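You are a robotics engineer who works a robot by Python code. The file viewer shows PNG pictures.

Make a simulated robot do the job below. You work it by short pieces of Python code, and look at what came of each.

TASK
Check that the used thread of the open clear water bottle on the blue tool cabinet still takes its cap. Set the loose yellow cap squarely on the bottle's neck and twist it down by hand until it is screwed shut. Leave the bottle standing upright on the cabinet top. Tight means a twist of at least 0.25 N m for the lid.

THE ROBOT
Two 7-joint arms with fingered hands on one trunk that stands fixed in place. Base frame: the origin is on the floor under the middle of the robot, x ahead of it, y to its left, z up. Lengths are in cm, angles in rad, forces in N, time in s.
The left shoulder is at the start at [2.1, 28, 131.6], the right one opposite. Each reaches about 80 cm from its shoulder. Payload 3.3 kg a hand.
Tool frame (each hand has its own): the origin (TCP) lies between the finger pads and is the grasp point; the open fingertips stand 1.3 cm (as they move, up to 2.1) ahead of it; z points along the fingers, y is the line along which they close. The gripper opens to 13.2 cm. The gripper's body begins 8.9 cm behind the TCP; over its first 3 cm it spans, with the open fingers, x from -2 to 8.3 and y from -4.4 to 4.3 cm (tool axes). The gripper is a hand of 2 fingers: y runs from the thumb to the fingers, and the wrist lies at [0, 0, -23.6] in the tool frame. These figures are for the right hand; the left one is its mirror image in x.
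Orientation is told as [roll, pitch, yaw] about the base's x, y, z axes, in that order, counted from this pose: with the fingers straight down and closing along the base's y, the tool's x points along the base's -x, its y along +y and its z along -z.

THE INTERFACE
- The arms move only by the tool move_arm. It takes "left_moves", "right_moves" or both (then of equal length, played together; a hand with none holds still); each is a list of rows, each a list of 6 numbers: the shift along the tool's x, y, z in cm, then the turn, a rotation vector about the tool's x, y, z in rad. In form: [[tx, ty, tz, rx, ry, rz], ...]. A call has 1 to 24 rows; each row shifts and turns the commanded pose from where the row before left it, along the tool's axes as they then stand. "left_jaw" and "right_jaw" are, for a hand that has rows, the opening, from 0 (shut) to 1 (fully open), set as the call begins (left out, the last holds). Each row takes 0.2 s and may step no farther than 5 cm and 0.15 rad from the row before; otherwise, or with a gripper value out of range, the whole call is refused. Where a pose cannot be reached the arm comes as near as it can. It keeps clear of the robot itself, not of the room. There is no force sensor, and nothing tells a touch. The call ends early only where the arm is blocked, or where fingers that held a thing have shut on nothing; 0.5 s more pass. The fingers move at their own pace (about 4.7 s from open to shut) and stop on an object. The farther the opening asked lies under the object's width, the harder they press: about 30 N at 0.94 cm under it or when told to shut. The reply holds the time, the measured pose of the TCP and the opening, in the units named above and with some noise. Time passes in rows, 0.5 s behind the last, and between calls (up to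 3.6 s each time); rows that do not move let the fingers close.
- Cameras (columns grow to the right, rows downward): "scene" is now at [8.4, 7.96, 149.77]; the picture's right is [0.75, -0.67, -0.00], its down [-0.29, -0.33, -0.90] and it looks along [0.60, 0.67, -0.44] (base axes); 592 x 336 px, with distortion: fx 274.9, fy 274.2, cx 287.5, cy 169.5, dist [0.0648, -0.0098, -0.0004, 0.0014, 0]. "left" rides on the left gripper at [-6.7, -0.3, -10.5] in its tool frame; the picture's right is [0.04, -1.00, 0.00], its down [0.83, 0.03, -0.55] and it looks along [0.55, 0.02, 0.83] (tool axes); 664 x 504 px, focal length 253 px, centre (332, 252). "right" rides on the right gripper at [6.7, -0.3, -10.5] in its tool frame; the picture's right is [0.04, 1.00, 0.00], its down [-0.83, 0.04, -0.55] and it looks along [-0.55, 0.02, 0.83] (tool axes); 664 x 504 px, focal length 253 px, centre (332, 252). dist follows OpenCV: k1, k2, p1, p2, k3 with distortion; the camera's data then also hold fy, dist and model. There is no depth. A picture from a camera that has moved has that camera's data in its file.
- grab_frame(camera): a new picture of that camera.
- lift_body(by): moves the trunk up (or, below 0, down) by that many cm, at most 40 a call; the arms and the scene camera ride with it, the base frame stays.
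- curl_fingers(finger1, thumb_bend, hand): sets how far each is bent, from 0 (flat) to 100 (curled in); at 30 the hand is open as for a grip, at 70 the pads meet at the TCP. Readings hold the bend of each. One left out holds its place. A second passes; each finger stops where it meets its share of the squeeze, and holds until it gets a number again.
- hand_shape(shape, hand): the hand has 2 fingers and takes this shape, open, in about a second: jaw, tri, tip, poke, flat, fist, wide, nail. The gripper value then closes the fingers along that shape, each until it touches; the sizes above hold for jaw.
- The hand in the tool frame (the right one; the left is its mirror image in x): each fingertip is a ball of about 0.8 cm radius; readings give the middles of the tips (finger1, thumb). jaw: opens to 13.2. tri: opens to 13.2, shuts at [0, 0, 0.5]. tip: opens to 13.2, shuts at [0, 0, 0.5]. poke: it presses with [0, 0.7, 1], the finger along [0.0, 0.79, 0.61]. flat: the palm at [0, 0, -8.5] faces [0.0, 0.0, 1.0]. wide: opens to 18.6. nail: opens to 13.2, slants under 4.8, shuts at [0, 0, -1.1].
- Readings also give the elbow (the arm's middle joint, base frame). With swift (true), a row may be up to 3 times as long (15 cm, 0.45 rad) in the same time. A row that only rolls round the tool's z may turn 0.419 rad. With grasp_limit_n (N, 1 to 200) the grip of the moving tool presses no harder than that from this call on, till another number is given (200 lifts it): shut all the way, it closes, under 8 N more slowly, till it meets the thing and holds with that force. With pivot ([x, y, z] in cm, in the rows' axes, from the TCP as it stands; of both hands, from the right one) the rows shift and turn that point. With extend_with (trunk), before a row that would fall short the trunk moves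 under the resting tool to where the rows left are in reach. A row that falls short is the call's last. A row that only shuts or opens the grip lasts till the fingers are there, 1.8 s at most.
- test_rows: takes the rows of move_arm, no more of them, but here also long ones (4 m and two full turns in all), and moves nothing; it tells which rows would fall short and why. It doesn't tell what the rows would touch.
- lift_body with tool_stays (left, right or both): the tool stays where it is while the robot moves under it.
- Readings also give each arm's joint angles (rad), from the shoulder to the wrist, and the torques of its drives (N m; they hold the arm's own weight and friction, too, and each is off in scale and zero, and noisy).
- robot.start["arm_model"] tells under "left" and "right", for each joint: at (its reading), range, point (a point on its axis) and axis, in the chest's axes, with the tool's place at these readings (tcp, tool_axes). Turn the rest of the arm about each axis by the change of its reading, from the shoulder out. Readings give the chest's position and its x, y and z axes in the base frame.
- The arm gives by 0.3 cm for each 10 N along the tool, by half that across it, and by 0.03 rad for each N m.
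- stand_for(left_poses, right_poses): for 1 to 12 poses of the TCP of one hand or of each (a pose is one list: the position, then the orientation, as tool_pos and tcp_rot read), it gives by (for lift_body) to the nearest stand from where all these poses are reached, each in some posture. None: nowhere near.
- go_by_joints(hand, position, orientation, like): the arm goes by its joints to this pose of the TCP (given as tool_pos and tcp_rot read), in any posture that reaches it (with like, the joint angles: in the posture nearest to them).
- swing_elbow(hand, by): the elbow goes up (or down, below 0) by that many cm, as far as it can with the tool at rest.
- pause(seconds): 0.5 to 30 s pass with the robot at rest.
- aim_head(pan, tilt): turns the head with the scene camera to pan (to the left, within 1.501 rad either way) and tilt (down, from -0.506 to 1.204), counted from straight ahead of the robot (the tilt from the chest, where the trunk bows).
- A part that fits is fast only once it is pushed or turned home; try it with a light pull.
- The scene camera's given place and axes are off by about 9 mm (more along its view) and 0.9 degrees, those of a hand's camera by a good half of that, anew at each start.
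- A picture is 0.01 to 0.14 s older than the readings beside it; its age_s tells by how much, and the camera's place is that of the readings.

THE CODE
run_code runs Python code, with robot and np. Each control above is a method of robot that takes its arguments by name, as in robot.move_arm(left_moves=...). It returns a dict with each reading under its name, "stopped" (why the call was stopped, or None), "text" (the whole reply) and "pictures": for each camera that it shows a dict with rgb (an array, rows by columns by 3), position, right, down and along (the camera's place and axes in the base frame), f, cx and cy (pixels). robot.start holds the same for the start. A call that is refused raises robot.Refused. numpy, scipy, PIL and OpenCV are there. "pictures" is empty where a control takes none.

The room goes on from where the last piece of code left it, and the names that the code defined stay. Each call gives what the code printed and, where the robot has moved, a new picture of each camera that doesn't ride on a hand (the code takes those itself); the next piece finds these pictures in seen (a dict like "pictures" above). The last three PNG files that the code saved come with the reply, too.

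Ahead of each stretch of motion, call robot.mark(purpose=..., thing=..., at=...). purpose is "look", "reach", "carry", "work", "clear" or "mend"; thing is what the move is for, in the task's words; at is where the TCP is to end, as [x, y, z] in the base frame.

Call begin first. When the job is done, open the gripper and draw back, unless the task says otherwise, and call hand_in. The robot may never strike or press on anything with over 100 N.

Request:
begin()

```text
The code runs in /workdir/runs/start0.
t: 0.0
left_tool_pos: [20.95, 27.61, 126.92]
left_tcp_rot: [-0.001, -0.001, 0.001]
left_width: 13.2
left_shape: jaw
left_bend: [30.0, 30.0]
left_fingertips: [[0.05, 7.35, 0.44], [0.0, -7.59, 0.46]]
left_joint angles: [-0.096, 2.424, 1.016, 2.347, -1.199, 1.089, -1.611]
left_joint torques: [3.22, 4.31, 2.14, -5.65, -0.02, -0.02, 0.02]
left_elbow: [5.98, 45.14, 154.94]
right_tool_pos: [28.45, 1.63, 135.42]
right_tcp_rot: [0.001, 0.002, -0.003]
right_width: 13.18
right_shape: jaw
right_bend: [30.0, 30.0]
right_fingertips: [[0.06, 7.4, 0.48], [-0.01, -7.35, 0.47]]
right_joint angles: [2.553, -0.271, -2.262, 0.935, 1.408, 1.869, -2.436]
right_joint torques: [8.75, 6.22, 0.46, -4.87, 0.04, 0.06, 0.04]
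right_elbow: [19.19, -18.32, 153.16]
trunk travel left (down, up): [-59.7, 16.3]
chest position: [0.38, 0.12, 131.66]
chest axes: [[1.0, -0.0004, -0.0075], [0.0004, 1.0, -0.0016], [0.0075, 0.0016, 1.0]]
head pan, tilt: [0.843, 0.454]
at 0 s; pictures: scene
```

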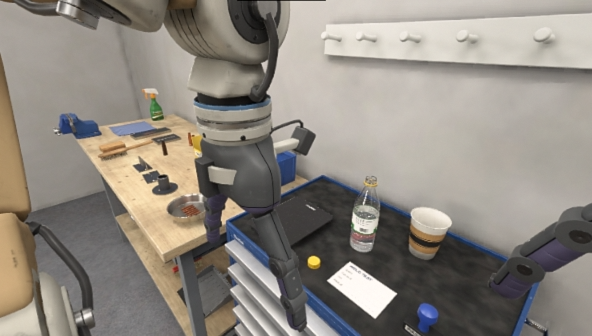

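```python
from PIL import Image
import cv2, json
print({k:v for k,v in robot.start.items() if k not in('pictures','text')})
P={}
for c in ['scene','left','right']:
    r=robot.grab_frame(camera=c)
    p=r['pictures'][c]; P[c]=p
    print(c,{k:v for k,v in p.items() if k!='rgb'})
    im=Image.fromarray(p['rgb']); im.resize((im.width*2,im.height*2),Image.LANCZOS).save(f'{c}0.png')
```

```text
{'stopped': None, 't': 0.0, 'left_tool_pos': [20.95, 27.61, 126.92], 'left_tcp_rot': [-0.001, -0.001, 0.001], 'left_width': 13.2, 'left_shape': 'jaw', 'left_bend': [30.0, 30.0], 'left_fingertips': [[0.05, 7.35, 0.44], [0.0, -7.59, 0.46]], 'left_joint angles': [-0.096, 2.424, 1.016, 2.347, -1.199, 1.089, -1.611], 'left_joint torques': [3.22, 4.31, 2.14, -5.65, -0.02, -0.02, 0.02], 'left_elbow': [5.98, 45.14, 154.94], 'right_tool_pos': [28.45, 1.63, 135.42], 'right_tcp_rot': [0.001, 0.002, -0.003], 'right_width': 13.18, 'right_shape': 'jaw', 'right_bend': [30.0, 30.0], 'right_fingertips': [[0.06, 7.4, 0.48], [-0.01, -7.35, 0.47]], 'right_joint angles': [2.553, -0.271, -2.262, 0.935, 1.408, 1.869, -2.436], 'right_joint torques': [8.75, 6.22, 0.46, -4.87, 0.04, 0.06, 0.04], 'right_elbow': [19.19, -18.32, 153.16], 'trunk travel left (down, up)': [-59.7, 16.3], 'chest position': [0.38, 0.12, 131.66], 'chest axes': [[1.0, -0.0004, -0.0075], [0.0004, 1.0, -0.0016], [0.0075, 0.0016, 1.0]], 'head pan, tilt': [0.843, 0.454], 'arm_model': {'left': {'at': [-0.09547, 2.42426, 1.01508, 2.34817, -1.19817, 1.08909, -1.61076], 'range': [[-1.15192, 2.96706], [-0.40143, 2.56563], [-2.56563, 2.56563], [0.03491, 2.51327], [-1.46608, 1.46608], [-2.00713, 2.00713], [-3.00197, 3.00197]], 'point': [[1.69, 21.2, 0.13], [1.69, 27.81, 0.14], [2.3, 33.54, 6.7], [5.37, 45.1, 23.45], [13.83, 26.99, 22.68], [20.12,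 27.25, 19.45], [20.17, 27.26, 13.95]], 'axis': [[0.0, -1.0, -0.0016], [0.9957, 0.0002, -0.093], [-0.0701, -0.6561, -0.7514], [0.8136, 0.3982, -0.4236], [-0.4548, -0.018, -0.8904], [-0.0412, 0.9992, 0.0009], [-0.0091, -0.0012, 1.0]], 'slides': [False, False, False, False, False, False, False], 'tcp': [20.34, 27.28, -4.18], 'tool_axes': [[-1.0, -0.0013, -0.0091], [-0.0013, 1.0, 0.0012], [0.0091, 0.0012, -1.0]]}, 'right': {'at': [2.55289, -0.27122, -2.26142, 0.93532, 1.40796, 1.86942, -2.43718], 'range': [[-1.15192, 2.96706], [-0.40143, 2.56563], [-2.56563, 2.56563], [0.03491, 2.51327], [-1.46608, 1.46608], [-2.00713, 2.00713], [-3.00197, 3.00197]], 'point': [[1.69, -21.63, 0.06], [1.69, -28.24, 0.05], [6.35, -25.91, 7.06], [18.4, -18.37, 21.95], [31.81, -4.03, 25.75], [27.42, 1.12, 27.81], [27.47, 1.14, 22.31]], 'axis': [[0.0, -1.0, -0.0016], [0.8329, 0.0009, -0.5534], [0.5332, 0.2666, 0.8029], [-0.7365, 0.6133, 0.2854], [0.182, -0.2267, 0.9568], [-0.7623, -0.6472, -0.0084], [0.0088, 0.0026, -1.0]], 'slides': [False, False, False, False, False, False, False], 'tcp': [27.63, 1.18, 4.17], 'tool_axes': [[-1.0, 0.0006, -0.0088], [0.0005, 1.0, 0.0026], [0.0088, 0.0026, -1.0]]}}}
scene {'position': array([  8.4 ,   7.96, 149.77]), 'right': array([ 7.46e-01, -6.66e-01, -6.00e-04]), 'down': array([-0.2937, -0.3281, -0.8978]), 'along': array([ 0.5977,  0.67  , -0.4403]), 'f': 274.9, 'cx': 287.5, 'cy': 169.5, 'fy': 274.2, 'dist': array([ 0.0648, -0.0098, -0.0004,  0.0014,  0.    ]), 'model': 'radial', 'age_s': 0.043}
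left {'position': array([ 27.56,  27.37, 137.61]), 'right': array([-0.042 , -0.9991,  0.0027]), 'down': array([-0.8324,  0.0364,  0.5529]), 'along': array([-0.5525,  0.0209, -0.8332]), 'f': 253.0, 'cx': 332.0, 'cy': 252.0, 'age_s': 0.039}
right {'position': array([ 21.76,   1.19, 145.87]), 'right': array([-0.0389,  0.9992, -0.0014]), 'down': array([0.8321, 0.0331, 0.5535]), 'along': array([ 0.5532,  0.0204, -0.8328]), 'f': 253.0, 'cx': 332.0, 'cy': 252.0, 'age_s': 0.021}
at 0 s; pictures: scene0.png, left0.png, right0.png
```

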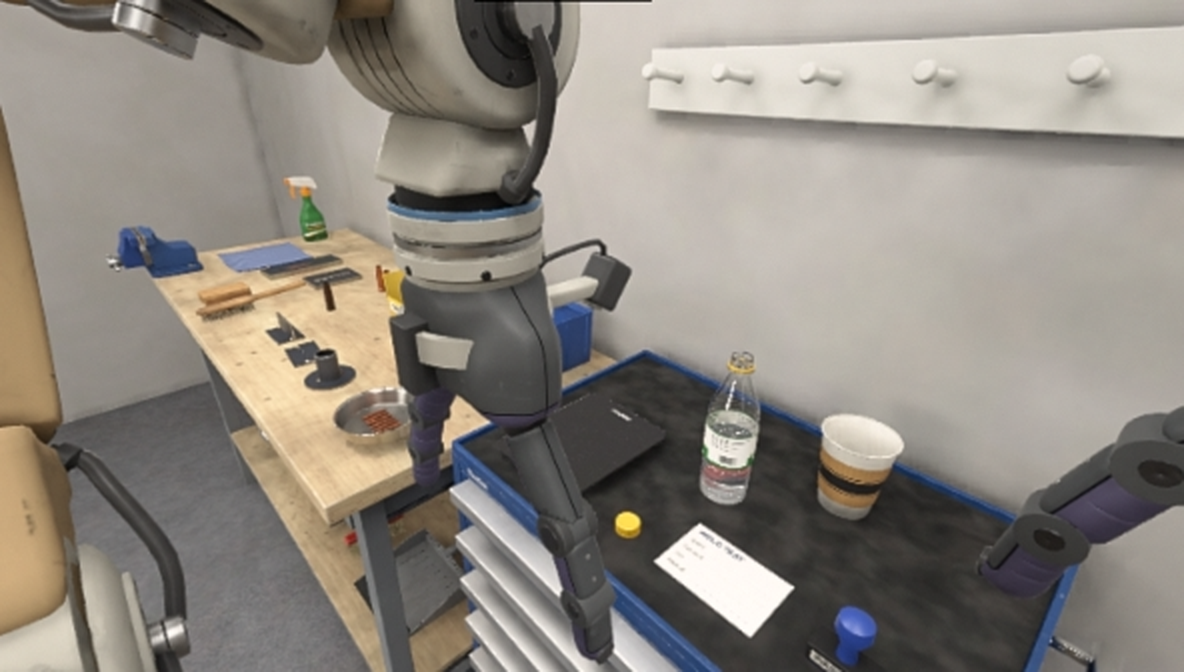

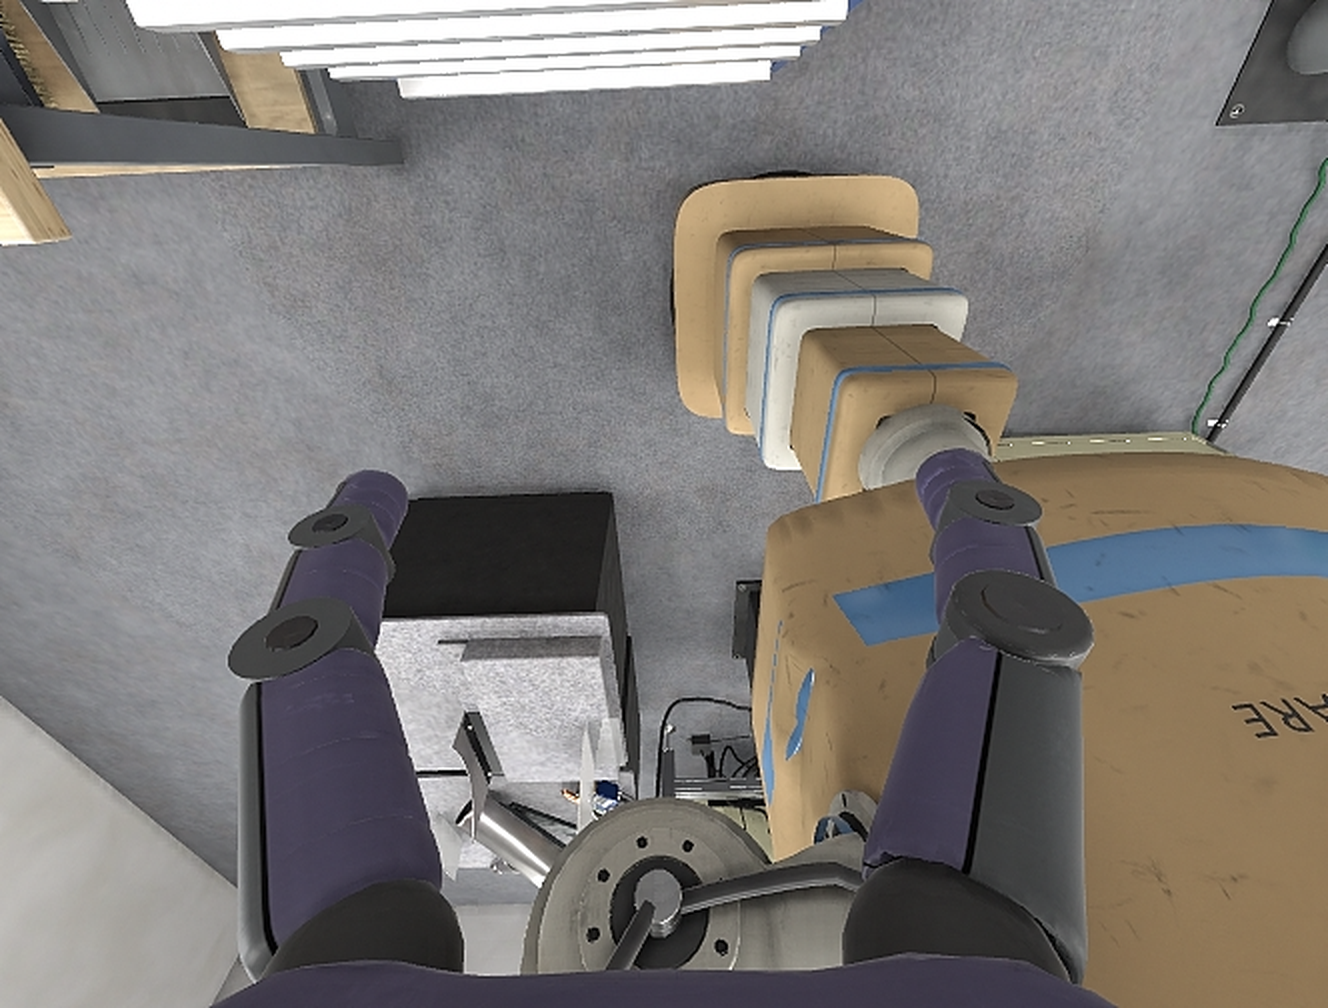

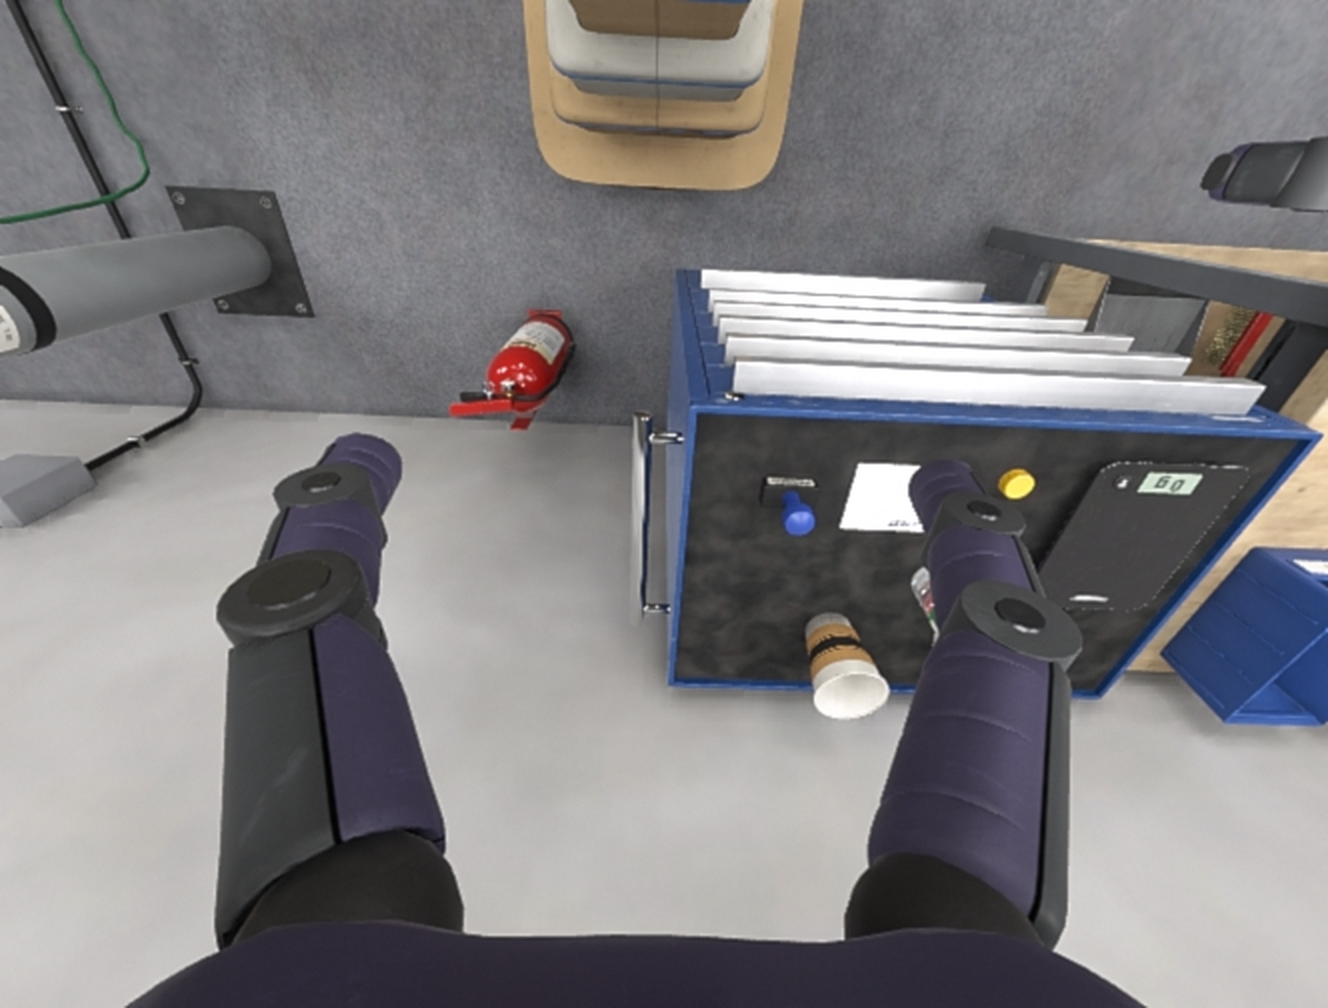

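```python
def ray(p,u,v):
    if 'dist' in p and p['dist'] is not None:
        K=np.array([[p['f'],0,p['cx']],[0,p.get('fy',p['f']),p['cy']],[0,0,1]])
        x,y=cv2.undistortPoints(np.array([[[u,v]]],float),K,np.array(p['dist'],float))[0,0]
    else:
        x,y=(u-p['cx'])/p['f'],(v-p['cy'])/p['f']
    d=np.array(p['along'])+x*np.array(p['right'])+y*np.array(p['down'])
    return np.array(p['position'],float),d/np.linalg.norm(d)
def proj(p,X):
    X=np.atleast_2d(np.array(X,float))-p['position']
    c=np.stack([X@p['right'],X@p['down'],X@p['along']],1)
    K=np.array([[p['f'],0,p['cx']],[0,p.get('fy',p['f']),p['cy']],[0,0,1]])
    d=np.array(p['dist'],float) if 'dist' in p else np.zeros(5)
    return cv2.projectPoints(c,np.zeros(3),np.zeros(3),K,d)[0][:,0]
def tri(*rs):
    A=np.zeros((3,3));b=np.zeros(3)
    for o,d in rs:
        M=np.eye(3)-np.outer(d,d);A+=M;b+=M@o
    X=np.linalg.solve(A,b)
    return X,[round(float(np.linalg.norm(np.cross(X-o,d))),2) for o,d in rs]
def onz(r,z):
    o,d=r;return o+d*(z-o[2])/d[2]
def crop(p,box,s,name):
    im=Image.fromarray(p['rgb']).crop(box); im.resize((im.width*s,im.height*s),Image.BICUBIC).save(name)
crop(P['scene'],(290,160,470,300),7,'a.png')
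crop(P['right'],(320,180,664,370),4,'b.png')
S=P['scene'];R=P['right']
for n,a,b in [('cap',(314,261),(508.5,242.5)),('card',(376,318),(429,231.5)),('card2',(397,294),(420,264)),('stamp',(427.5,313),(399.5,260)),('backleft',(323,176),(551,348)),('frontleft',(227,221),(661,218)),('cuptop',(431,218),(425,346))]:
    print(n,tri(ray(S,*a),ray(R,*b)))
```

```text
cap (array([53.6490177 , 47.32468534, 91.10656109]), [0.21, 0.21])
card (array([50.56185309, 25.76301767, 92.45385181]), [0.21, 0.21])
card2 (array([61.1063283 , 26.33671119, 91.21147048]), [0.13, 0.13])
stamp (array([54.47267813, 17.77991149, 99.09329851]), [0.08, 0.08])
backleft (array([98.12350376, 83.24829357, 89.15150105]), [0.28, 0.28])
frontleft (array([45.9994623 , 82.77431092, 89.48715852]), [0.0, 0.0])
cuptop (array([ 80.11576382,  28.83554474, 103.19583017]), [0.47, 0.47])
at 0 s; pictures: a.png, b.png
```

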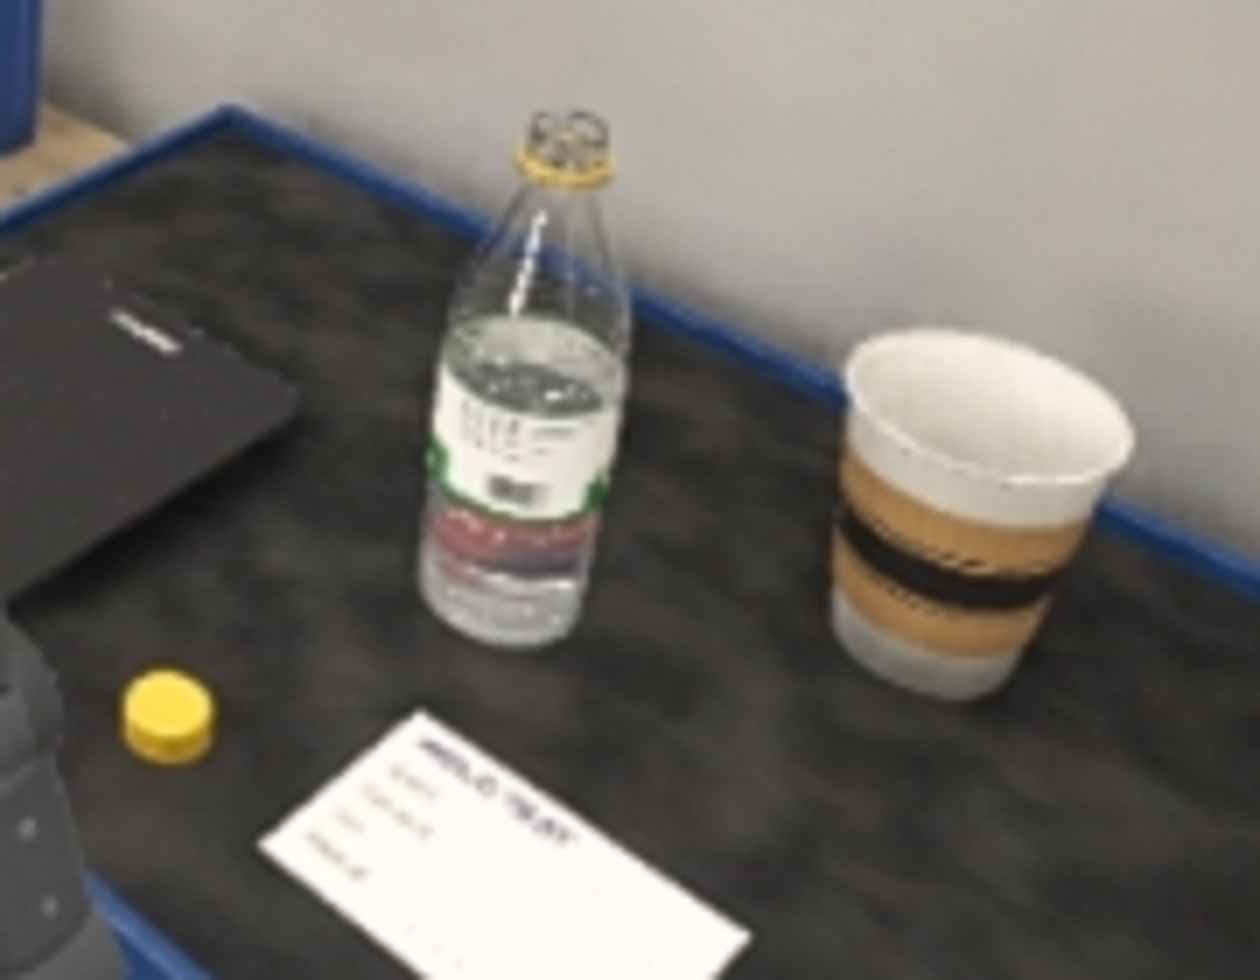

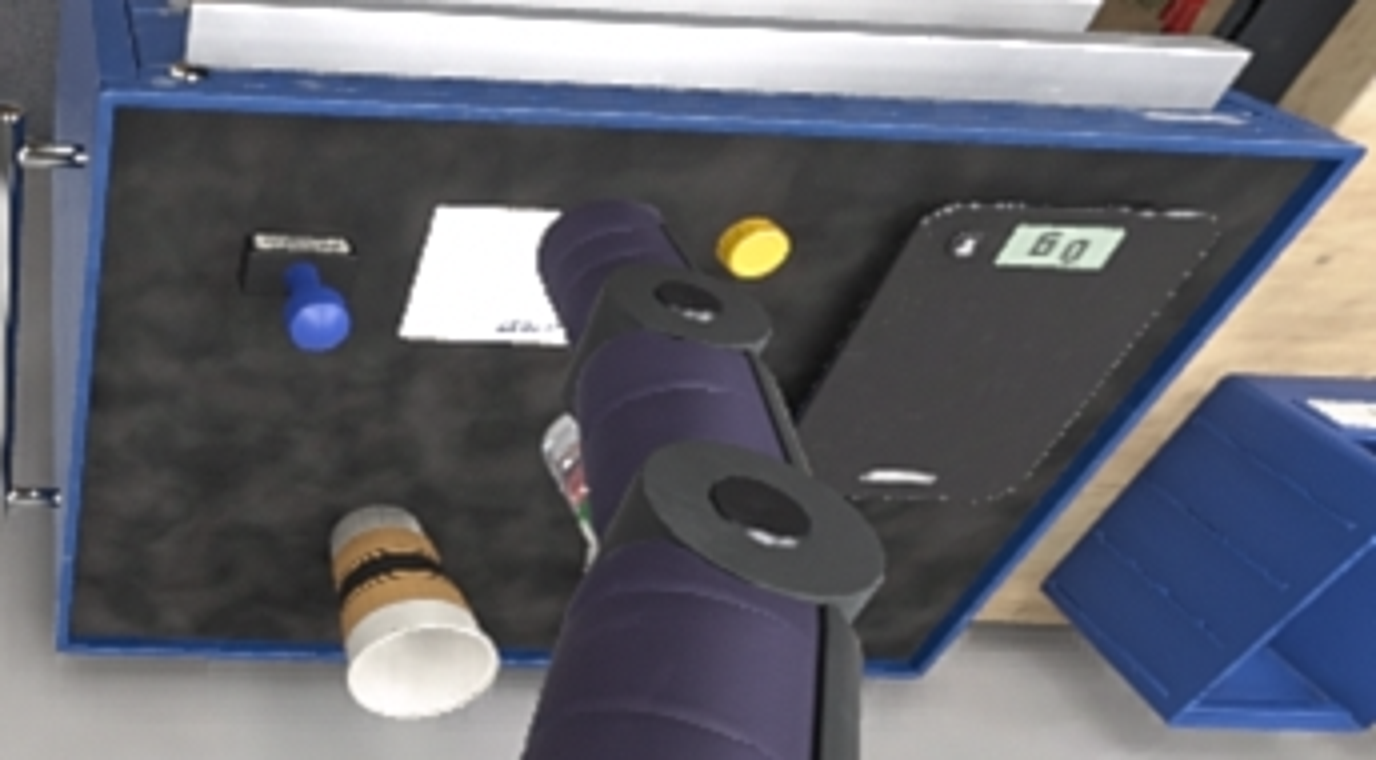

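```python
from scipy.spatial.transform import Rotation as Rot
for z in (89,90,91,92):
    b=onz(ray(S,361.7,245),z)
    o,d=ray(S,371.3,178.5); t=np.linalg.norm(b[:2]-o[:2])/np.linalg.norm(d[:2])
    print(z,b,o+t*d, 'cap',onz(ray(S,314,261),z+1.5))
R0=np.diag([-1.,1,-1])
def rpy2R(r): return Rot.from_euler('xyz',r).as_matrix()@R0
def R2rpy(M): return Rot.from_matrix(M@R0.T).as_euler('xyz')
def frame(z,y):
    z=np.array(z,float);z/=np.linalg.norm(z);y=np.array(y,float);y-=z*(y@z);y/=np.linalg.norm(y)
    return np.stack([np.cross(y,z),y,z],1)
def pose(p,M): return [float(x) for x in list(p)+list(R2rpy(M))]
def sf(**k):
    try:
        r=robot.stand_for(**k); return r['text']
    except robot.Refused as e: return 'REF '+str(e)
print(sf(left_poses=[[53.6,47.3,91,0,0,0]]))
print(sf(left_poses=[[70,45,112,0,0,0]]))
print(sf(left_poses=[pose([70,45,100],frame([1,.25,-.2],[0,1,0]))]))
print(sf(right_poses=[pose([70,45,100],frame([1,1,-.2],[-1,1,0]))]))
print(sf(right_poses=[pose([55,20,100],frame([1,1,-.2],[-1,1,0]))]))
print(sf(right_poses=[pose([55,30,100],frame([1,1,-.2],[-1,1,0]))]))
print(sf(right_poses=[pose([52,42,100],frame([1,1.3,-.2],[-1.3,1,0]))]))
print(sf(right_poses=[[53.6,47.3,91,0,0,0]]))
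```

```text
89 [71.96567421 43.66169564 89.        ] [ 71.94617276  43.69639512 113.09112507] cap [54.32728568 47.94582258 90.5       ]
90 [70.91967002 43.07420682 90.        ] [ 70.90048948  43.1083353  113.69469385] cap [53.55240318 47.27118411 91.5       ]
91 [69.87366584 42.48671799 91.        ] [ 69.8548062   42.52027549 114.29826264] cap [52.77752068 46.59654563 92.5       ]
92 [68.82766166 41.89922917 92.        ] [ 68.80912293  41.93221567 114.90183142] cap [52.00263818 45.92190715 93.5       ]
by: None
by: None
by: -30.0
by: None
by: -30.0
by: None
by: None
by: None
at 0 s; pictures: scene
```

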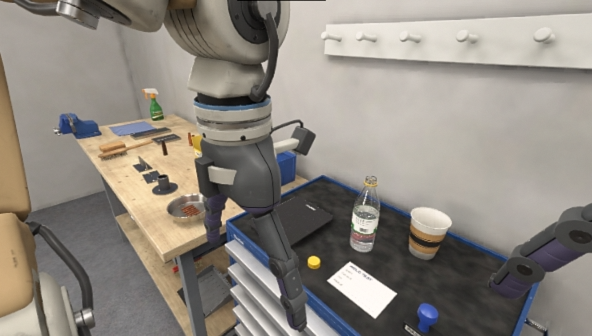

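```python
AM=robot.start['arm_model']
def fk(h,q,full=False):
    m=AM[h];Rm=np.eye(3);t=np.zeros(3);pts=[];axs=[]
    for i in range(7):
        a=np.array(m['axis'][i]);a=a/np.linalg.norm(a);p=np.array(m['point'][i])
        pts.append(Rm@p+t);axs.append(Rm@a)
        Ri=Rot.from_rotvec(a*(q[i]-m['at'][i])).as_matrix()
        t=t+Rm@(p-Ri@p);Rm=Rm@Ri
    T=Rm@np.array(m['tcp'])+t;M=Rm@np.array(m['tool_axes']).T
    return (T,M,np.array(pts),np.array(axs)) if full else (T,M)
np.set_printoptions(precision=2,suppress=True,linewidth=160)
for h in('left','right'):
    print(*fk(h,np.zeros(7),True),sep='\n')
# top view
def topview(p,z,name,x0=35,x1=105,y0=-5,y1=90,s=10):
    xs=np.arange(x1,x0,-1/s);ys=np.arange(y1,y0,-1/s)
    X,Y=np.meshgrid(xs,ys,indexing='ij')
    uv=proj(p,np.stack([X.ravel(),Y.ravel(),np.full(X.size,z)],1)).reshape(*X.shape,2).astype(np.float32)
    im=cv2.remap(p['rgb'],uv[...,0],uv[...,1],cv2.INTER_CUBIC)
    im=(255*(im/255.)**0.7).astype(np.uint8)
    for x in range(int(np.ceil(x0/10)*10),int(x1),10):
        r=int((x1-x)*s);cv2.line(im,(0,r),(im.shape[1],r),(0,255,0),1);cv2.putText(im,str(x),(2,r-2),0,.5,(255,0,0),1)
    for y in range(int(np.ceil(y0/10)*10),int(y1),10):
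        c=int((y1-y)*s);cv2.line(im,(c,0),(c,im.shape[0]),(0,255,0),1);cv2.putText(im,str(y),(c+2,12),0,.5,(255,0,0),1)
    Image.fromarray(im).save(name)
topview(S,90.5,'a.png');topview(R,90.5,'b.png')
print(robot.test_rows(left_moves=[[-32.6,19.7,36,0,0,0]])['text'])
for z in (60,75,91,113):
  for x in (48,52,56,60,66):
    print(z,x,sf(left_poses=[[x,28,z,0,0,0]]))
```

```text
[  1.89  27.93 -79.49]
[[-0.  1.  0.]
 [ 1.  0.  0.]
 [ 0.  0. -1.]]
[[  1.69  21.2    0.13]
 [  1.69  27.81   0.14]
 [  1.71  27.82  -8.59]
 [  4.59  27.85 -28.97]
 [  1.8   27.89 -48.78]
 [  1.83  27.9  -55.85]
 [  1.84  27.91 -61.35]]
[[ 0. -1. -0.]
 [ 1.  0.  0.]
 [-0. -0.  1.]
 [ 0. -1. -0.]
 [ 1.  0.  0.]
 [ 0. -1. -0.]
 [-0. -0.  1.]]
[  1.85 -28.11 -79.59]
[[ 0.  1.  0.]
 [ 1.  0.  0.]
 [ 0.  0. -1.]]
[[  1.69 -21.63   0.06]
 [  1.69 -28.24   0.05]
 [  1.71 -28.22  -8.69]
 [  4.58 -28.19 -29.07]
 [  1.8  -28.17 -48.87]
 [  1.81 -28.15 -55.95]
 [  1.82 -28.14 -61.45]]
[[ 0. -1. -0.]
 [-1.  0. -0.]
 [ 0.  0. -1.]
 [ 0. -1. -0.]
 [-1. -0. -0.]
 [ 0. -1. -0.]
 [ 0.  0. -1.]]
left hand would fall short: row 1 (row 1: joint 1, 2 at its end (1 is at the shoulder); short by 12.1 cm and 0.0 rad; the last pose is in reach with the trunk moved by -5.0 cm; with extend_with the robot looks for a place from which the rows are in reach)
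left fingertips at the last pose, as now bent (base frame): [[53.5, 54.7, 90.6], [53.5, 39.8, 90.6]]
60 48 by: -40.0
60 52 by: -50.0
60 56 by: -50.0
60 60 by: -50.0
60 66 by: None
75 48 by: -30.0
75 52 by: -40.0
75 56 by: -30.0
75 60 by: None
75 66 by: None
91 48 by: -20.0
91 52 by: -20.0
91 56 by: -20.0
91 60 by: None
91 66 by: None
113 48 by: 0.0
113 52 by: 0.0
113 56 by: None
113 60 by: None
113 66 by: None
at 0 s; pictures: scene, a.png, b.png
```

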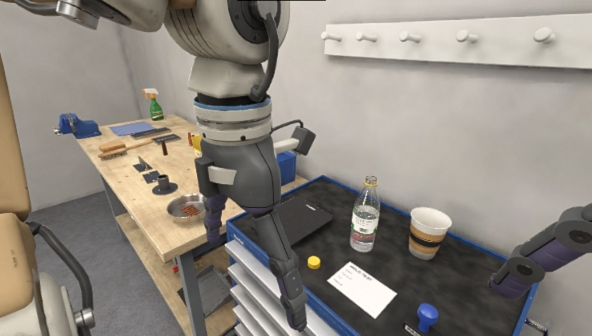

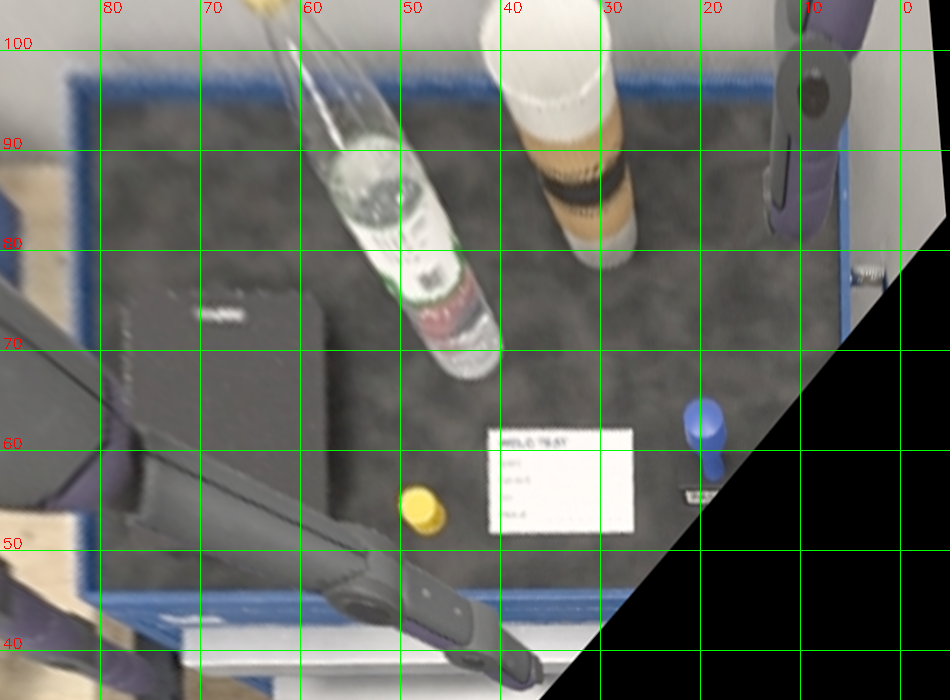

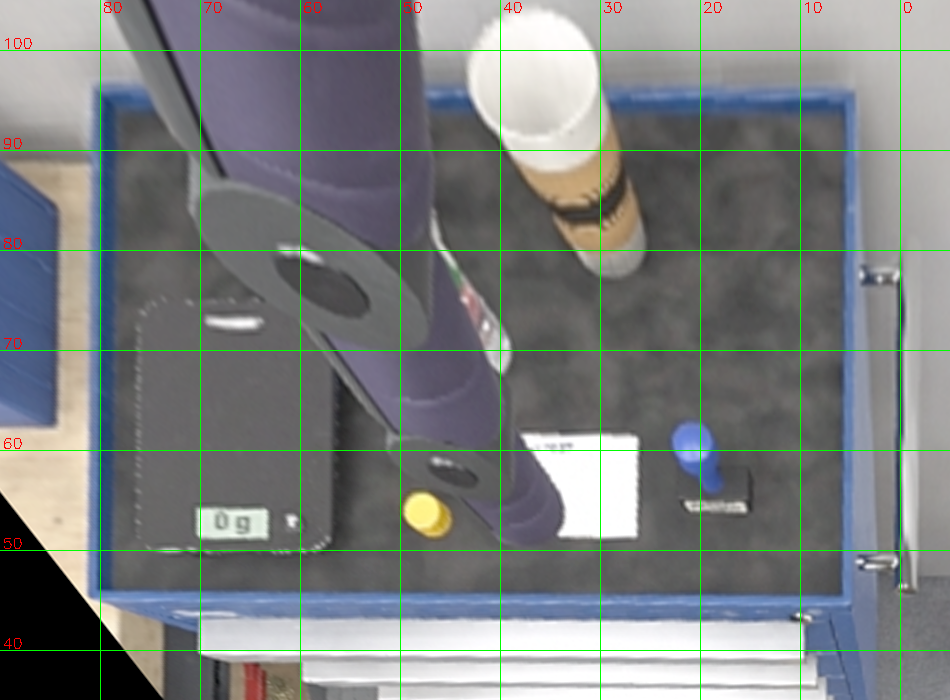

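```python
from scipy.optimize import least_squares
CH=np.array(robot.start['chest position']);CA=np.array(robot.start['chest axes'])
print(CH+CA.T@fk('left',robot.start['left_joint angles'])[0],CH+CA@fk('left',robot.start['left_joint angles'])[0])
def ik(h,p,M,q0,dz=0,w=0.02,qr=None):
    rg=np.array(AM[h]['range']);qr=rg.mean(1) if qr is None else np.array(qr)
    pc=CA@(np.array(p)-CH-[0,0,dz]);Mc=CA@M
    def f(q):
        T,N=fk(h,q)
        return np.r_[T-pc,30*Rot.from_matrix(N@Mc.T).as_rotvec(),w*(q-qr)]
    s=least_squares(f,np.clip(q0,rg[:,0]+1e-3,rg[:,1]-1e-3),bounds=(rg[:,0],rg[:,1]),max_nfev=80)
    return s.x,np.linalg.norm(s.fun[:6])
def tilted(az,tilt):
    # left hand: fingers tilted from straight down toward azimuth az (deg), camera on top
    return rpy2R([0,-np.radians(tilt),np.radians(az)])
def show(h,p,M,q0,dz=0,**k):
    q,e=ik(h,p,M,q0,dz,**k);rg=np.array(AM[h]['range'])
    el=CH+[0,0,dz]+CA.T@fk(h,q,True)[2][3]
    print(h,np.array(p),'q',q,'err %.2f'%e,'margin %.2f'%np.min(np.minimum(q-rg[:,0],rg[:,1]-q)),'elbow',el);return q
qn=[.8,.5,0,1,0,-.5,1.57]
for dz in (0,-10):
    print('dz',dz)
    for p,az,t in [([53.5,47.3,91],15,48),([70.5,43,114],32,50),([70.5,43,114],12,50),([70.5,43,114],-8,50),([70.5,43,100],12,72),([42,2,104],-40,72),([42,2,104],-55,72)]:
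        show('left',p,tilted(az,t),qn,dz,qr=qn)
    for p in ([42,2,118],[40,0,118],[38,0,118]):
        show('right',p,R0,robot.start['right_joint angles'],dz,qr=robot.start['right_joint angles'])
        show('right',p,R0,[1.2,0,0,.7,0,-1.5,1.5],dz,qr=[1.2,0,0,.7,0,-1.5,1.5])
```

```text
[ 20.72  27.37 127.31] [ 20.76  27.4  127.7 ]
dz 0
left [53.5 47.3 91. ] q [ 0.22  0.24  0.31  1.48 -0.28 -0.89  1.84] err 0.00 margin 0.64 elbow [ 10.75  35.6  104.87]
left [ 70.5  43.  114. ] q [ 1.15  0.17 -0.29  0.8   0.39 -1.16  1.81] err 0.00 margin 0.57 elbow [ 29.45  32.13 122.29]
left [ 70.5  43.  114. ] q [ 1.04  0.21  0.1   0.98 -0.07 -1.16  1.64] err 0.00 margin 0.61 elbow [ 28.    34.24 119.72]
left [ 70.5  43.  114. ] q [ 1.17  0.31  0.35  0.71 -0.59 -1.07  1.57] err 0.00 margin 0.67 elbow [ 28.33  37.74 123.32]
left [ 70.5  43.  100. ] q [ 0.68  0.2   0.03  0.83  0.02 -0.27  1.71] err 0.00 margin 0.60 elbow [ 22.19  33.74 111.3 ]
left [ 42   2 104] q [ 0.06  0.27 -0.61  2.11 -0.2  -0.7   1.92] err 0.00 margin 0.41 elbow [  5.97  34.   103.39]
left [ 42   2 104] q [ 0.25  0.42 -0.54  2.   -0.62 -0.44  2.24] err 0.00 margin 0.51 elbow [ 11.05  38.39 105.94]
right [ 42   2 118] q [ 1.84 -0.4  -2.57  0.25  1.47  1.98 -2.71] err 2.63 margin 0.00 elbow [ 27.97 -15.33 136.37]
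right [ 42   2 118] q [ 1.69 -0.4   0.56  0.03 -1.25 -2.01  0.11] err 5.58 margin 0.00 elbow [ 29.   -18.13 137.26]
right [ 40   0 118] q [ 1.87 -0.4  -2.57  0.31  1.47  1.99 -2.68] err 2.33 margin 0.00 elbow [ 27.83 -15.33 137.09]
right [ 40   0 118] q [ 1.68 -0.4   0.54  0.03 -1.22 -2.01  0.08] err 6.34 margin 0.00 elbow [ 29.02 -18.09 137.1 ]
right [ 38   0 118] q [ 1.91 -0.4  -2.57  0.38  1.47  1.96 -2.66] err 3.49 margin 0.00 elbow [ 27.58 -15.33 138.19]
right [ 38   0 118] q [ 1.67 -0.4   0.55  0.03 -1.22 -2.01  0.08] err 8.11 margin 0.00 elbow [ 29.09 -18.12 136.81]
dz -10
left [53.5 47.3 91. ] q [ 0.38  0.1   0.53  1.73 -0.43 -1.27  1.72] err 0.00 margin 0.50 elbow [14.82 32.19 95.75]
left [ 70.5  43.  114. ] q [ 1.36  0.19 -0.34  0.76  0.31 -1.32  1.83] err 0.00 margin 0.59 elbow [ 30.75  32.55 118.2 ]
left [ 70.5  43.  114. ] q [ 1.26  0.21  0.07  0.94 -0.05 -1.33  1.61] err 0.00 margin 0.62 elbow [ 29.96  34.31 115.6 ]
left [ 70.5  43.  114. ] q [ 1.39  0.29  0.37  0.67 -0.52 -1.26  1.51] err 0.00 margin 0.64 elbow [ 29.65  37.37 119.12]
left [ 70.5  43.  100. ] q [ 0.7   0.25  0.01  1.18 -0.02 -0.63  1.77] err 0.00 margin 0.65 elbow [ 22.26  35.1  101.8 ]
left [ 42   2 104] q [ 0.43  0.36 -0.64  2.32 -0.61 -1.02  2.58] err 0.00 margin 0.19 elbow [15.7  36.47 97.3 ]
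left [ 42   2 104] q [ 0.57  0.5  -0.59  2.21 -0.85 -0.58  2.76] err 0.00 margin 0.24 elbow [ 18.18  40.59 100.85]
right [ 42   2 118] q [ 2.12 -0.4  -2.57  0.35  1.11  1.9  -3.  ] err 1.00 margin 0.00 elbow [ 25.72 -15.33 133.27]
right [ 42   2 118] q [ 1.92 -0.4   0.57  0.03 -0.79 -2.01 -0.29] err 6.18 margin 0.00 elbow [ 27.07 -18.15 133.2 ]
right [ 40   0 118] q [ 2.16 -0.35 -2.51  0.48  1.29  1.93 -2.8 ] err 0.00 margin 0.05 elbow [ 25.64 -16.44 134.55]
right [ 40   0 118] q [ 1.92 -0.4   0.54  0.03 -0.73 -2.01 -0.35] err 7.16 margin 0.00 elbow [ 26.99 -18.1  133.32]
right [ 38   0 118] q [ 2.2  -0.34 -2.46  0.59  1.46  1.95 -2.59] err 0.00 margin 0.01 elbow [ 25.18 -16.75 135.61]
right [ 38   0 118] q [ 1.92 -0.4   0.56  0.03 -0.73 -2.01 -0.34] err 8.95 margin 0.00 elbow [ 27.04 -18.13 133.26]
at 0 s; pictures: none, as the robot has not moved
```

```python
import time
def rodr(a,th):
    K=np.array([[0,-a[2],a[1]],[a[2],0,-a[0]],[-a[1],a[0],0]]);return np.eye(3)+np.sin(th)*K+(1-np.cos(th))*K@K
_A={h:[np.array(a)/np.linalg.norm(a) for a in AM[h]['axis']] for h in AM};_P={h:np.array(AM[h]['point']) for h in AM}
def fk(h,q,full=False):
    m=AM[h];Rm=np.eye(3);t=np.zeros(3);pts=[];axs=[]
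    for i in range(7):
        a=_A[h][i];p=_P[h][i]
        if full: pts.append(Rm@p+t);axs.append(Rm@a)
        Ri=rodr(a,q[i]-m['at'][i])
        t=t+Rm@(p-Ri@p);Rm=Rm@Ri
    T=Rm@np.array(m['tcp'])+t;M=Rm@np.array(m['tool_axes']).T
    return (T,M,np.array(pts),np.array(axs)) if full else (T,M)
def ikm(h,p,M,q0,dz=0,freeroll=False):
    rg=np.array(AM[h]['range'])
    pc=CA@(np.array(p)-CH-[0,0,dz]);Mc=CA@M
    def f(q):
        T,N=fk(h,q)
        mg=np.minimum(q-rg[:,0],rg[:,1]-q)
        o=30*(N[:,2]-Mc[:,2]) if freeroll else 30*Rot.from_matrix(N@Mc.T).as_rotvec()
        return np.r_[T-pc,o,0.5*np.exp(-3*mg)]
    s=least_squares(f,np.clip(q0,rg[:,0]+1e-3,rg[:,1]-1e-3),bounds=(rg[:,0],rg[:,1]),max_nfev=60)
    q=s.x
    return q,np.linalg.norm(s.fun[:6]),np.min(np.minimum(q-rg[:,0],rg[:,1]-q)),CH+[0,0,dz]+CA.T@fk(h,q,True)[2][3]
qs=np.array(robot.start['right_joint angles'])
t0=time.time()
for zc in (108,118,128):
  for x,y in [(32,0),(32,-8),(40,-5),(40,-12),(46,-8),(46,-15)]:
    a=ikm('right',[x,y,zc],R0,qs,0,True)
    b=ikm('right',[x,y,zc],R0,[1.2,.3,1.2,1.2,1,-1,0],0,True)
    c=ikm('left',[x,y,zc-13],tilted(-45,75),qn,0)
    print((x,y,zc),'UP',a[0],'%.1f %.2f'%a[1:3],'| NAT',b[0],'%.1f %.2f'%b[1:3],'| L %.1f %.2f'%c[1:3])
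print(time.time()-t0)
```

```text
(32, 0, 108) UP [ 1.65 -0.4  -2.57  0.29  1.47  2.01 -0.95] 10.2 0.00 | NAT [ 0.53 -0.4  -0.69  1.53  0.11 -2.01  0.04] 11.6 0.00 | L 0.0 0.55
(32, -8, 108) UP [ 1.68 -0.34 -2.57  0.37  1.47  2.01 -1.81] 12.3 0.00 | NAT [ 1.42 -0.4  -0.3   0.03  1.47 -2.01 -0.72] 16.1 0.00 | L 0.0 0.66
(40, -5, 108) UP [ 1.54 -0.33 -2.57  0.05  1.47  2.01 -1.84] 7.1 0.00 | NAT [ 0.9  -0.4  -0.43  1.08  0.23 -2.01 -0.19] 8.6 0.00 | L 0.0 0.73
(40, -12, 108) UP [ 1.53 -0.18 -2.57  0.08  1.47  2.01 -1.79] 8.9 0.00 | NAT [ 1.47 -0.4  -0.38  0.03  1.47 -2.01 -0.81] 8.6 0.00 | L 0.0 0.52
(46, -8, 108) UP [ 1.55 -0.23 -2.57  0.03  1.47  2.01 -2.04] 5.9 0.00 | NAT [ 1.26 -0.4  -0.48  0.53  0.98 -2.01 -0.44] 4.3 0.00 | L 0.0 0.60
(46, -15, 108) UP [ 1.53 -0.08 -2.57  0.03  1.47  2.01 -1.82] 6.2 0.00 | NAT [ 1.5  -0.4  -0.39  0.04  1.47 -1.95 -1.12] 3.5 0.00 | L 0.0 0.38
(32, 0, 118) UP [ 2.01 -0.4  -2.44  0.58  1.47  2.01 -1.13] 6.9 0.00 | NAT [ 0.66 -0.4  -0.72  1.59  0.25 -2.01  0.79] 18.2 0.00 | L 0.0 0.19
(32, -8, 118) UP [ 2.08 -0.29 -2.57  0.72  1.47  1.94 -1.62] 9.6 0.00 | NAT [ 0.53 -0.34 -0.48  1.74 -0.05 -2.01  0.43] 21.0 0.00 | L 0.0 0.38
(40, -5, 118) UP [ 1.89 -0.32 -2.57  0.38  1.47  2.01 -1.7 ] 3.9 0.00 | NAT [ 1.69 -0.4   0.46  0.03 -1.13 -2.01 -2.43] 6.6 0.00 | L 0.0 0.49
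(40, -12, 118) UP [ 1.94 -0.14 -2.57  0.52  1.47  2.01 -1.78] 6.5 0.00 | NAT [ 1.72 -0.4  -0.22  0.03  0.91 -2.01 -0.52] 10.3 0.00 | L 0.0 0.57
(46, -8, 118) UP [ 1.82 -0.22 -2.57  0.25  1.47  2.01 -2.02] 2.5 0.00 | NAT [ 1.7  -0.32  0.44  0.03 -1.15 -2.01  1.11] 2.7 0.00 | L 0.0 0.65
(46, -15, 118) UP [ 1.84 -0.05 -2.57  0.33  1.47  2.01 -1.96] 4.4 0.00 | NAT [ 1.7  -0.4  -0.34  0.03  1.12 -2.01 -0.98] 5.1 0.00 | L 0.0 0.45
(32, 0, 128) UP [ 2.41 -0.37 -2.57  0.81  1.47  1.72 -1.73] 2.4 0.00 | NAT [ 1.91 -0.4   0.61  0.03 -0.73 -2.01 -2.6 ] 14.5 0.00 | L 1.7 0.00
(32, -8, 128) UP [ 2.44 -0.18 -2.57  0.98  1.47  1.82 -1.68] 5.2 0.00 | NAT [ 1.93 -0.4   0.42  0.03 -0.46 -2.01  0.68] 15.8 0.00 | L 0.0 0.15
(40, -5, 128) UP [ 2.22 -0.23 -2.57  0.64  1.47  1.9  -1.6 ] 0.7 0.00 | NAT [ 1.94 -0.4   0.42  0.03 -0.53 -2.01  0.8 ] 7.4 0.00 | L 0.0 0.27
(40, -12, 128) UP [ 2.24 -0.07 -2.57  0.76  1.47  1.97 -1.58] 2.6 0.00 | NAT [ 1.95 -0.37  0.15  0.03 -0.02 -2.01  0.1 ] 10.0 0.00 | L 0.0 0.47
(46, -8, 128) UP [ 2.07 -0.2  -2.57  0.36  1.21  2.01  1.53] 0.2 0.00 | NAT [ 1.95 -0.36  0.31  0.03 -0.39 -2.01  0.42] 3.1 0.00 | L 0.0 0.55
(46, -15, 128) UP [ 2.13 -0.01 -2.57  0.58  1.46  2.01 -2.14] 1.5 0.00 | NAT [ 1.94 -0.29  0.03  0.03  0.18 -2.01 -0.12] 5.5 0.00 | L 0.0 0.43
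1.8990709781646729
at 0 s; pictures: none, as the robot has not moved
```

```python
rng=np.random.default_rng(0)
def best(h,p,M,dz=0,freeroll=True,n=8,seeds=()):
    rg=np.array(AM[h]['range']);out=[]
    for q0 in list(seeds)+[rng.uniform(rg[:,0],rg[:,1]) for _ in range(n)]:
        out.append(ikm(h,p,M,q0,dz,freeroll))
    out.sort(key=lambda a:(round(a[1],0) if a[1]>.3 else 0,-a[2]));return out[0]
t0=time.time()
sd=[[.5,0,.5,1.3,0,-1.5,0],[1,.8,1.2,1.3,1,-1,0],[1,.8,-1.2,1.3,-1,-1,0]]
for tilt in (0,15,30):
  for zc in (80,90,100,110):
    s=''
    for x,y in [(30,0),(30,-10),(38,-3),(38,-12),(46,-3),(46,-12),(52,8)]:
        az=np.degrees(np.arctan2(y+28,x-2))
        a=best('right',[x,y,zc],tilted(az,tilt),0,True,3,sd)
        s+=f' {(x,y)}:'+('%.2f'%a[2] if a[1]<.3 else ' -- ')
    print(tilt,zc,s)
print(time.time()-t0)
```

```text
0 80  (30, 0):0.16 (30, -10):0.41 (38, -3):0.16 (38, -12):0.43 (46, -3): --  (46, -12):0.25 (52, 8): -- 
0 90  (30, 0):0.15 (30, -10):0.41 (38, -3):0.19 (38, -12):0.42 (46, -3):0.07 (46, -12):0.32 (52, 8): -- 
0 100  (30, 0):0.16 (30, -10):0.46 (38, -3):0.22 (38, -12):0.43 (46, -3):0.03 (46, -12):0.37 (52, 8): -- 
0 110  (30, 0):0.20 (30, -10):0.47 (38, -3):0.23 (38, -12):0.44 (46, -3):0.03 (46, -12):0.34 (52, 8): -- 
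15 80  (30, 0):0.42 (30, -10):0.53 (38, -3):0.44 (38, -12):0.57 (46, -3):0.27 (46, -12):0.55 (52, 8): -- 
15 90  (30, 0):0.32 (30, -10):0.44 (38, -3):0.41 (38, -12):0.48 (46, -3):0.34 (46, -12):0.49 (52, 8): -- 
15 100  (30, 0):0.30 (30, -10):0.25 (38, -3):0.40 (38, -12):0.47 (46, -3):0.35 (46, -12):0.47 (52, 8): -- 
15 110  (30, 0):0.35 (30, -10):0.18 (38, -3):0.43 (38, -12):0.47 (46, -3):0.35 (46, -12):0.46 (52, 8): -- 
30 80  (30, 0):0.69 (30, -10):0.65 (38, -3):0.67 (38, -12):0.85 (46, -3):0.53 (46, -12):0.77 (52, 8): -- 
30 90  (30, 0):0.50 (30, -10):0.32 (38, -3):0.56 (38, -12):0.54 (46, -3):0.58 (46, -12):0.61 (52, 8):0.10
30 100  (30, 0):0.32 (30, -10):0.06 (38, -3):0.50 (38, -12):0.30 (46, -3):0.53 (46, -12):0.51 (52, 8):0.15
30 110  (30, 0):0.21 (30, -10): --  (38, -3):0.41 (38, -12):0.20 (46, -3):0.52 (46, -12):0.49 (52, 8):0.14
18.14255690574646
at 0 s; pictures: none, as the robot has not moved
```

```python
def fam(h,p,M,dz=0,freeroll=True,n=25):
    rg=np.array(AM[h]['range']);out=[]
    for _ in range(n):
        a=ikm(h,p,M,rng.uniform(rg[:,0],rg[:,1]),dz,freeroll)
        if a[1]<.3 and not any(np.abs(a[0][:6]-b[0][:6]).max()<.3 for b in out): out.append(a)
    out.sort(key=lambda a:-a[2])
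    print(h,p,'dz',dz)
    for a in out: print('    ',a[0],'margin %.2f'%a[2],'elbow',a[3])
    return out
for dz in (0,-10):
  for p in ([40,-10,118],[40,-10,126],[42,-5,118],[42,-5,128],[42,0,128]):
    fam('right',p,R0,dz)
fam('left',[40,-10,105],tilted(-45,75),0,False)
fam('left',[53.5,47.3,91],tilted(15,50),0,False)
fam('left',[70.5,43,114],tilted(12,50),0,False);
```

```text
right [40, -10, 118] dz 0
     [ 2.35 -0.01 -2.16  1.48 -1.05  0.83 -0.5 ] margin 0.40 elbow [ 23.94 -25.6  151.01]
right [40, -10, 126] dz 0
     [ 2.53 -0.1  -2.28  1.29 -1.09  1.12 -0.55] margin 0.28 elbow [ 20.2  -23.   154.13]
right [42, -5, 118] dz 0
     [ 2.3  -0.22 -2.23  1.19 -1.05  0.96 -0.79] margin 0.18 elbow [ 24.07 -19.63 149.06]
right [42, -5, 128] dz 0
     [ 2.54 -0.33 -2.52  1.02 -0.76  1.39 -0.55] margin 0.05 elbow [ 19.48 -17.2  152.57]
right [42, 0, 128] dz 0
     [ 2.12 -0.37 -2.57  0.37  1.1   1.92  1.04] margin 0.00 elbow [ 26.   -16.04 143.45]
right [40, -10, 118] dz -10
     [ 2.57 -0.14 -2.34  1.23 -1.08  1.22 -0.57] margin 0.22 elbow [ 19.23 -21.95 144.62]
right [40, -10, 126] dz -10
     [ 2.41 -0.07 -2.52  0.76  1.19  1.96  1.43] margin 0.05 elbow [ 23.21 -24.41 141.62]
right [42, -5, 118] dz -10
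     [ 2.54 -0.33 -2.52  1.02 -0.76  1.39 -0.45] margin 0.05 elbow [ 19.48 -17.2  142.57]
     [ 2.16 -0.24 -2.54  0.55  1.4   1.95 -1.47] margin 0.03 elbow [ 26.68 -19.77 135.17]
right [42, -5, 128] dz -10
     [ 2.36 -0.27 -2.57  0.42  0.61  1.99  0.82] margin 0.00 elbow [ 23.39 -18.98 139.57]
right [42, 0, 128] dz -10
left [40, -10, 105] dz 0
     [ 0.56  0.23 -1.4   1.9   0.42 -0.73  2.04] margin 0.62 elbow [ 17.79  31.74 107.36]
left [53.5, 47.3, 91] dz 0
     [ 0.17  0.41  0.1   1.49 -0.27 -0.8   2.12] margin 0.82 elbow [  9.32  39.89 106.04]
     [ 1.3   0.99 -2.12  1.49 -0.04 -0.63 -2.66] margin 0.34 elbow [ 19.04  50.93 125.49]
     [ 1.41 -0.19  2.25  1.49  0.27 -0.82 -0.76] margin 0.21 elbow [ 30.41  24.59 125.25]
left [70.5, 43, 114] dz 0
     [ 1.07  0.32 -0.05  0.95 -0.39 -1.11  2.04] margin 0.73 elbow [ 27.61  37.06 120.76]
     [ 1.06  0.14  0.17  0.98  0.15 -1.16  1.38] margin 0.54 elbow [ 28.45  32.34 119.85]
     [ 1.79  0.55 -2.05  0.87 -0.67 -0.12 -2.53] margin 0.47 elbow [ 27.89  41.03 135.98]
at 0 s; pictures: none, as the robot has not moved
```

```python
M1=tilted(35,57)
cap0=np.array([53.7,47.4,91])
pre=cap0-13*M1[:,2]+[0,0,5]
print(pre)
for p,M in [(pre,M1),(cap0,M1),([60,40,119],M1),([71,43.2,116],M1),([71,43.2,114],tilted(12,57)),([71,43.2,114],tilted(-12,57)),([73,43.2,101],tilted(8,78))]:
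    a=ikm('left',p,M,qn);print(a)
qpre=ikm('left',pre,M1,qn)[0]
q0=np.array(robot.start['left_joint angles'])
for s in np.linspace(0,1,11):
    T,N,pts,_=fk('left',q0+(qpre-q0)*s,True);print(round(s,1),CH+T,N[:,2],CH+pts[3])
```

```text
[ 44.77  41.15 103.08]
(array([ 0.21, -0.23, -0.01,  2.14,  1.29, -0.86,  0.54]), np.float64(0.03760799341742281), np.float64(0.16691439724424895), array([ 10.5 ,  21.14, 104.56]))
(array([ 0.26,  0.42, -0.39,  1.41,  0.55, -0.86,  2.1 ]), np.float64(0.00026411663791516416), np.float64(0.8195734397192584), array([ 11.47,  38.76, 106.24]))
(array([ 0.95,  0.53, -0.69,  1.66,  0.42, -1.69,  2.18]), np.float64(0.005659491946596238), np.float64(0.3197312898154887), array([ 24.55,  41.04, 118.35]))
(array([ 1.14,  0.27, -0.52,  0.88,  0.27, -1.17,  2.13]), np.float64(0.000942922683415413), np.float64(0.6678262913164723), array([ 28.94,  34.21, 121.98]))
(array([ 0.97,  0.35, -0.09,  1.05, -0.32, -0.99,  2.06]), np.float64(0.00023076309325791415), np.float64(0.7537313213520217), array([ 26.25,  37.71, 118.47]))
(array([ 1.13,  0.27,  0.57,  0.73, -0.58, -1.02,  1.34]), np.float64(0.0009555646621346152), np.float64(0.6701459775913494), array([ 28.05,  37.11, 121.88]))
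(array([ 0.87,  0.28, -0.27,  0.45,  0.02,  0.05,  1.97]), np.float64(0.01817853979188559), np.float64(0.41845176636984444), array([ 25.26,  35.21, 115.45]))
0.0 [ 20.74  27.38 127.51] [ 0.01  0.   -1.  ] [  5.76  45.23 155.1 ]
0.1 [ 25.7   23.25 129.15] [ 0.18 -0.39 -0.9 ] [  4.94  50.9  149.69]
0.2 [ 30.13  20.17 134.44] [ 0.34 -0.72 -0.61] [  4.39  54.89 142.92]
0.3 [ 33.58  20.63 142.29] [ 0.46 -0.87 -0.16] [  4.23  56.89 135.3 ]
0.4 [ 35.87  26.06 149.97] [ 0.53 -0.78  0.32] [  4.52  56.75 127.41]
0.5 [ 37.22  35.92 154.05] [ 0.56 -0.46  0.69] [  5.24  54.46 119.88]
0.6 [ 38.18  47.51 151.9 ] [0.56 0.01 0.83] [  6.31  50.17 113.28]
0.7 [ 39.39  56.81 142.91] [0.57 0.46 0.68] [  7.59  44.22 108.13]
0.8 [ 41.19  59.91 129.06] [0.6  0.74 0.31] [  8.89  37.03 104.85]
0.9 [ 43.32  54.58 114.35] [ 0.64  0.75 -0.15] [ 10.    29.16 103.67]
1.0 [ 44.98  41.22 103.46] [ 0.69  0.48 -0.54] [ 10.69  21.19 104.67]
at 0 s; pictures: none, as the robot has not moved
```

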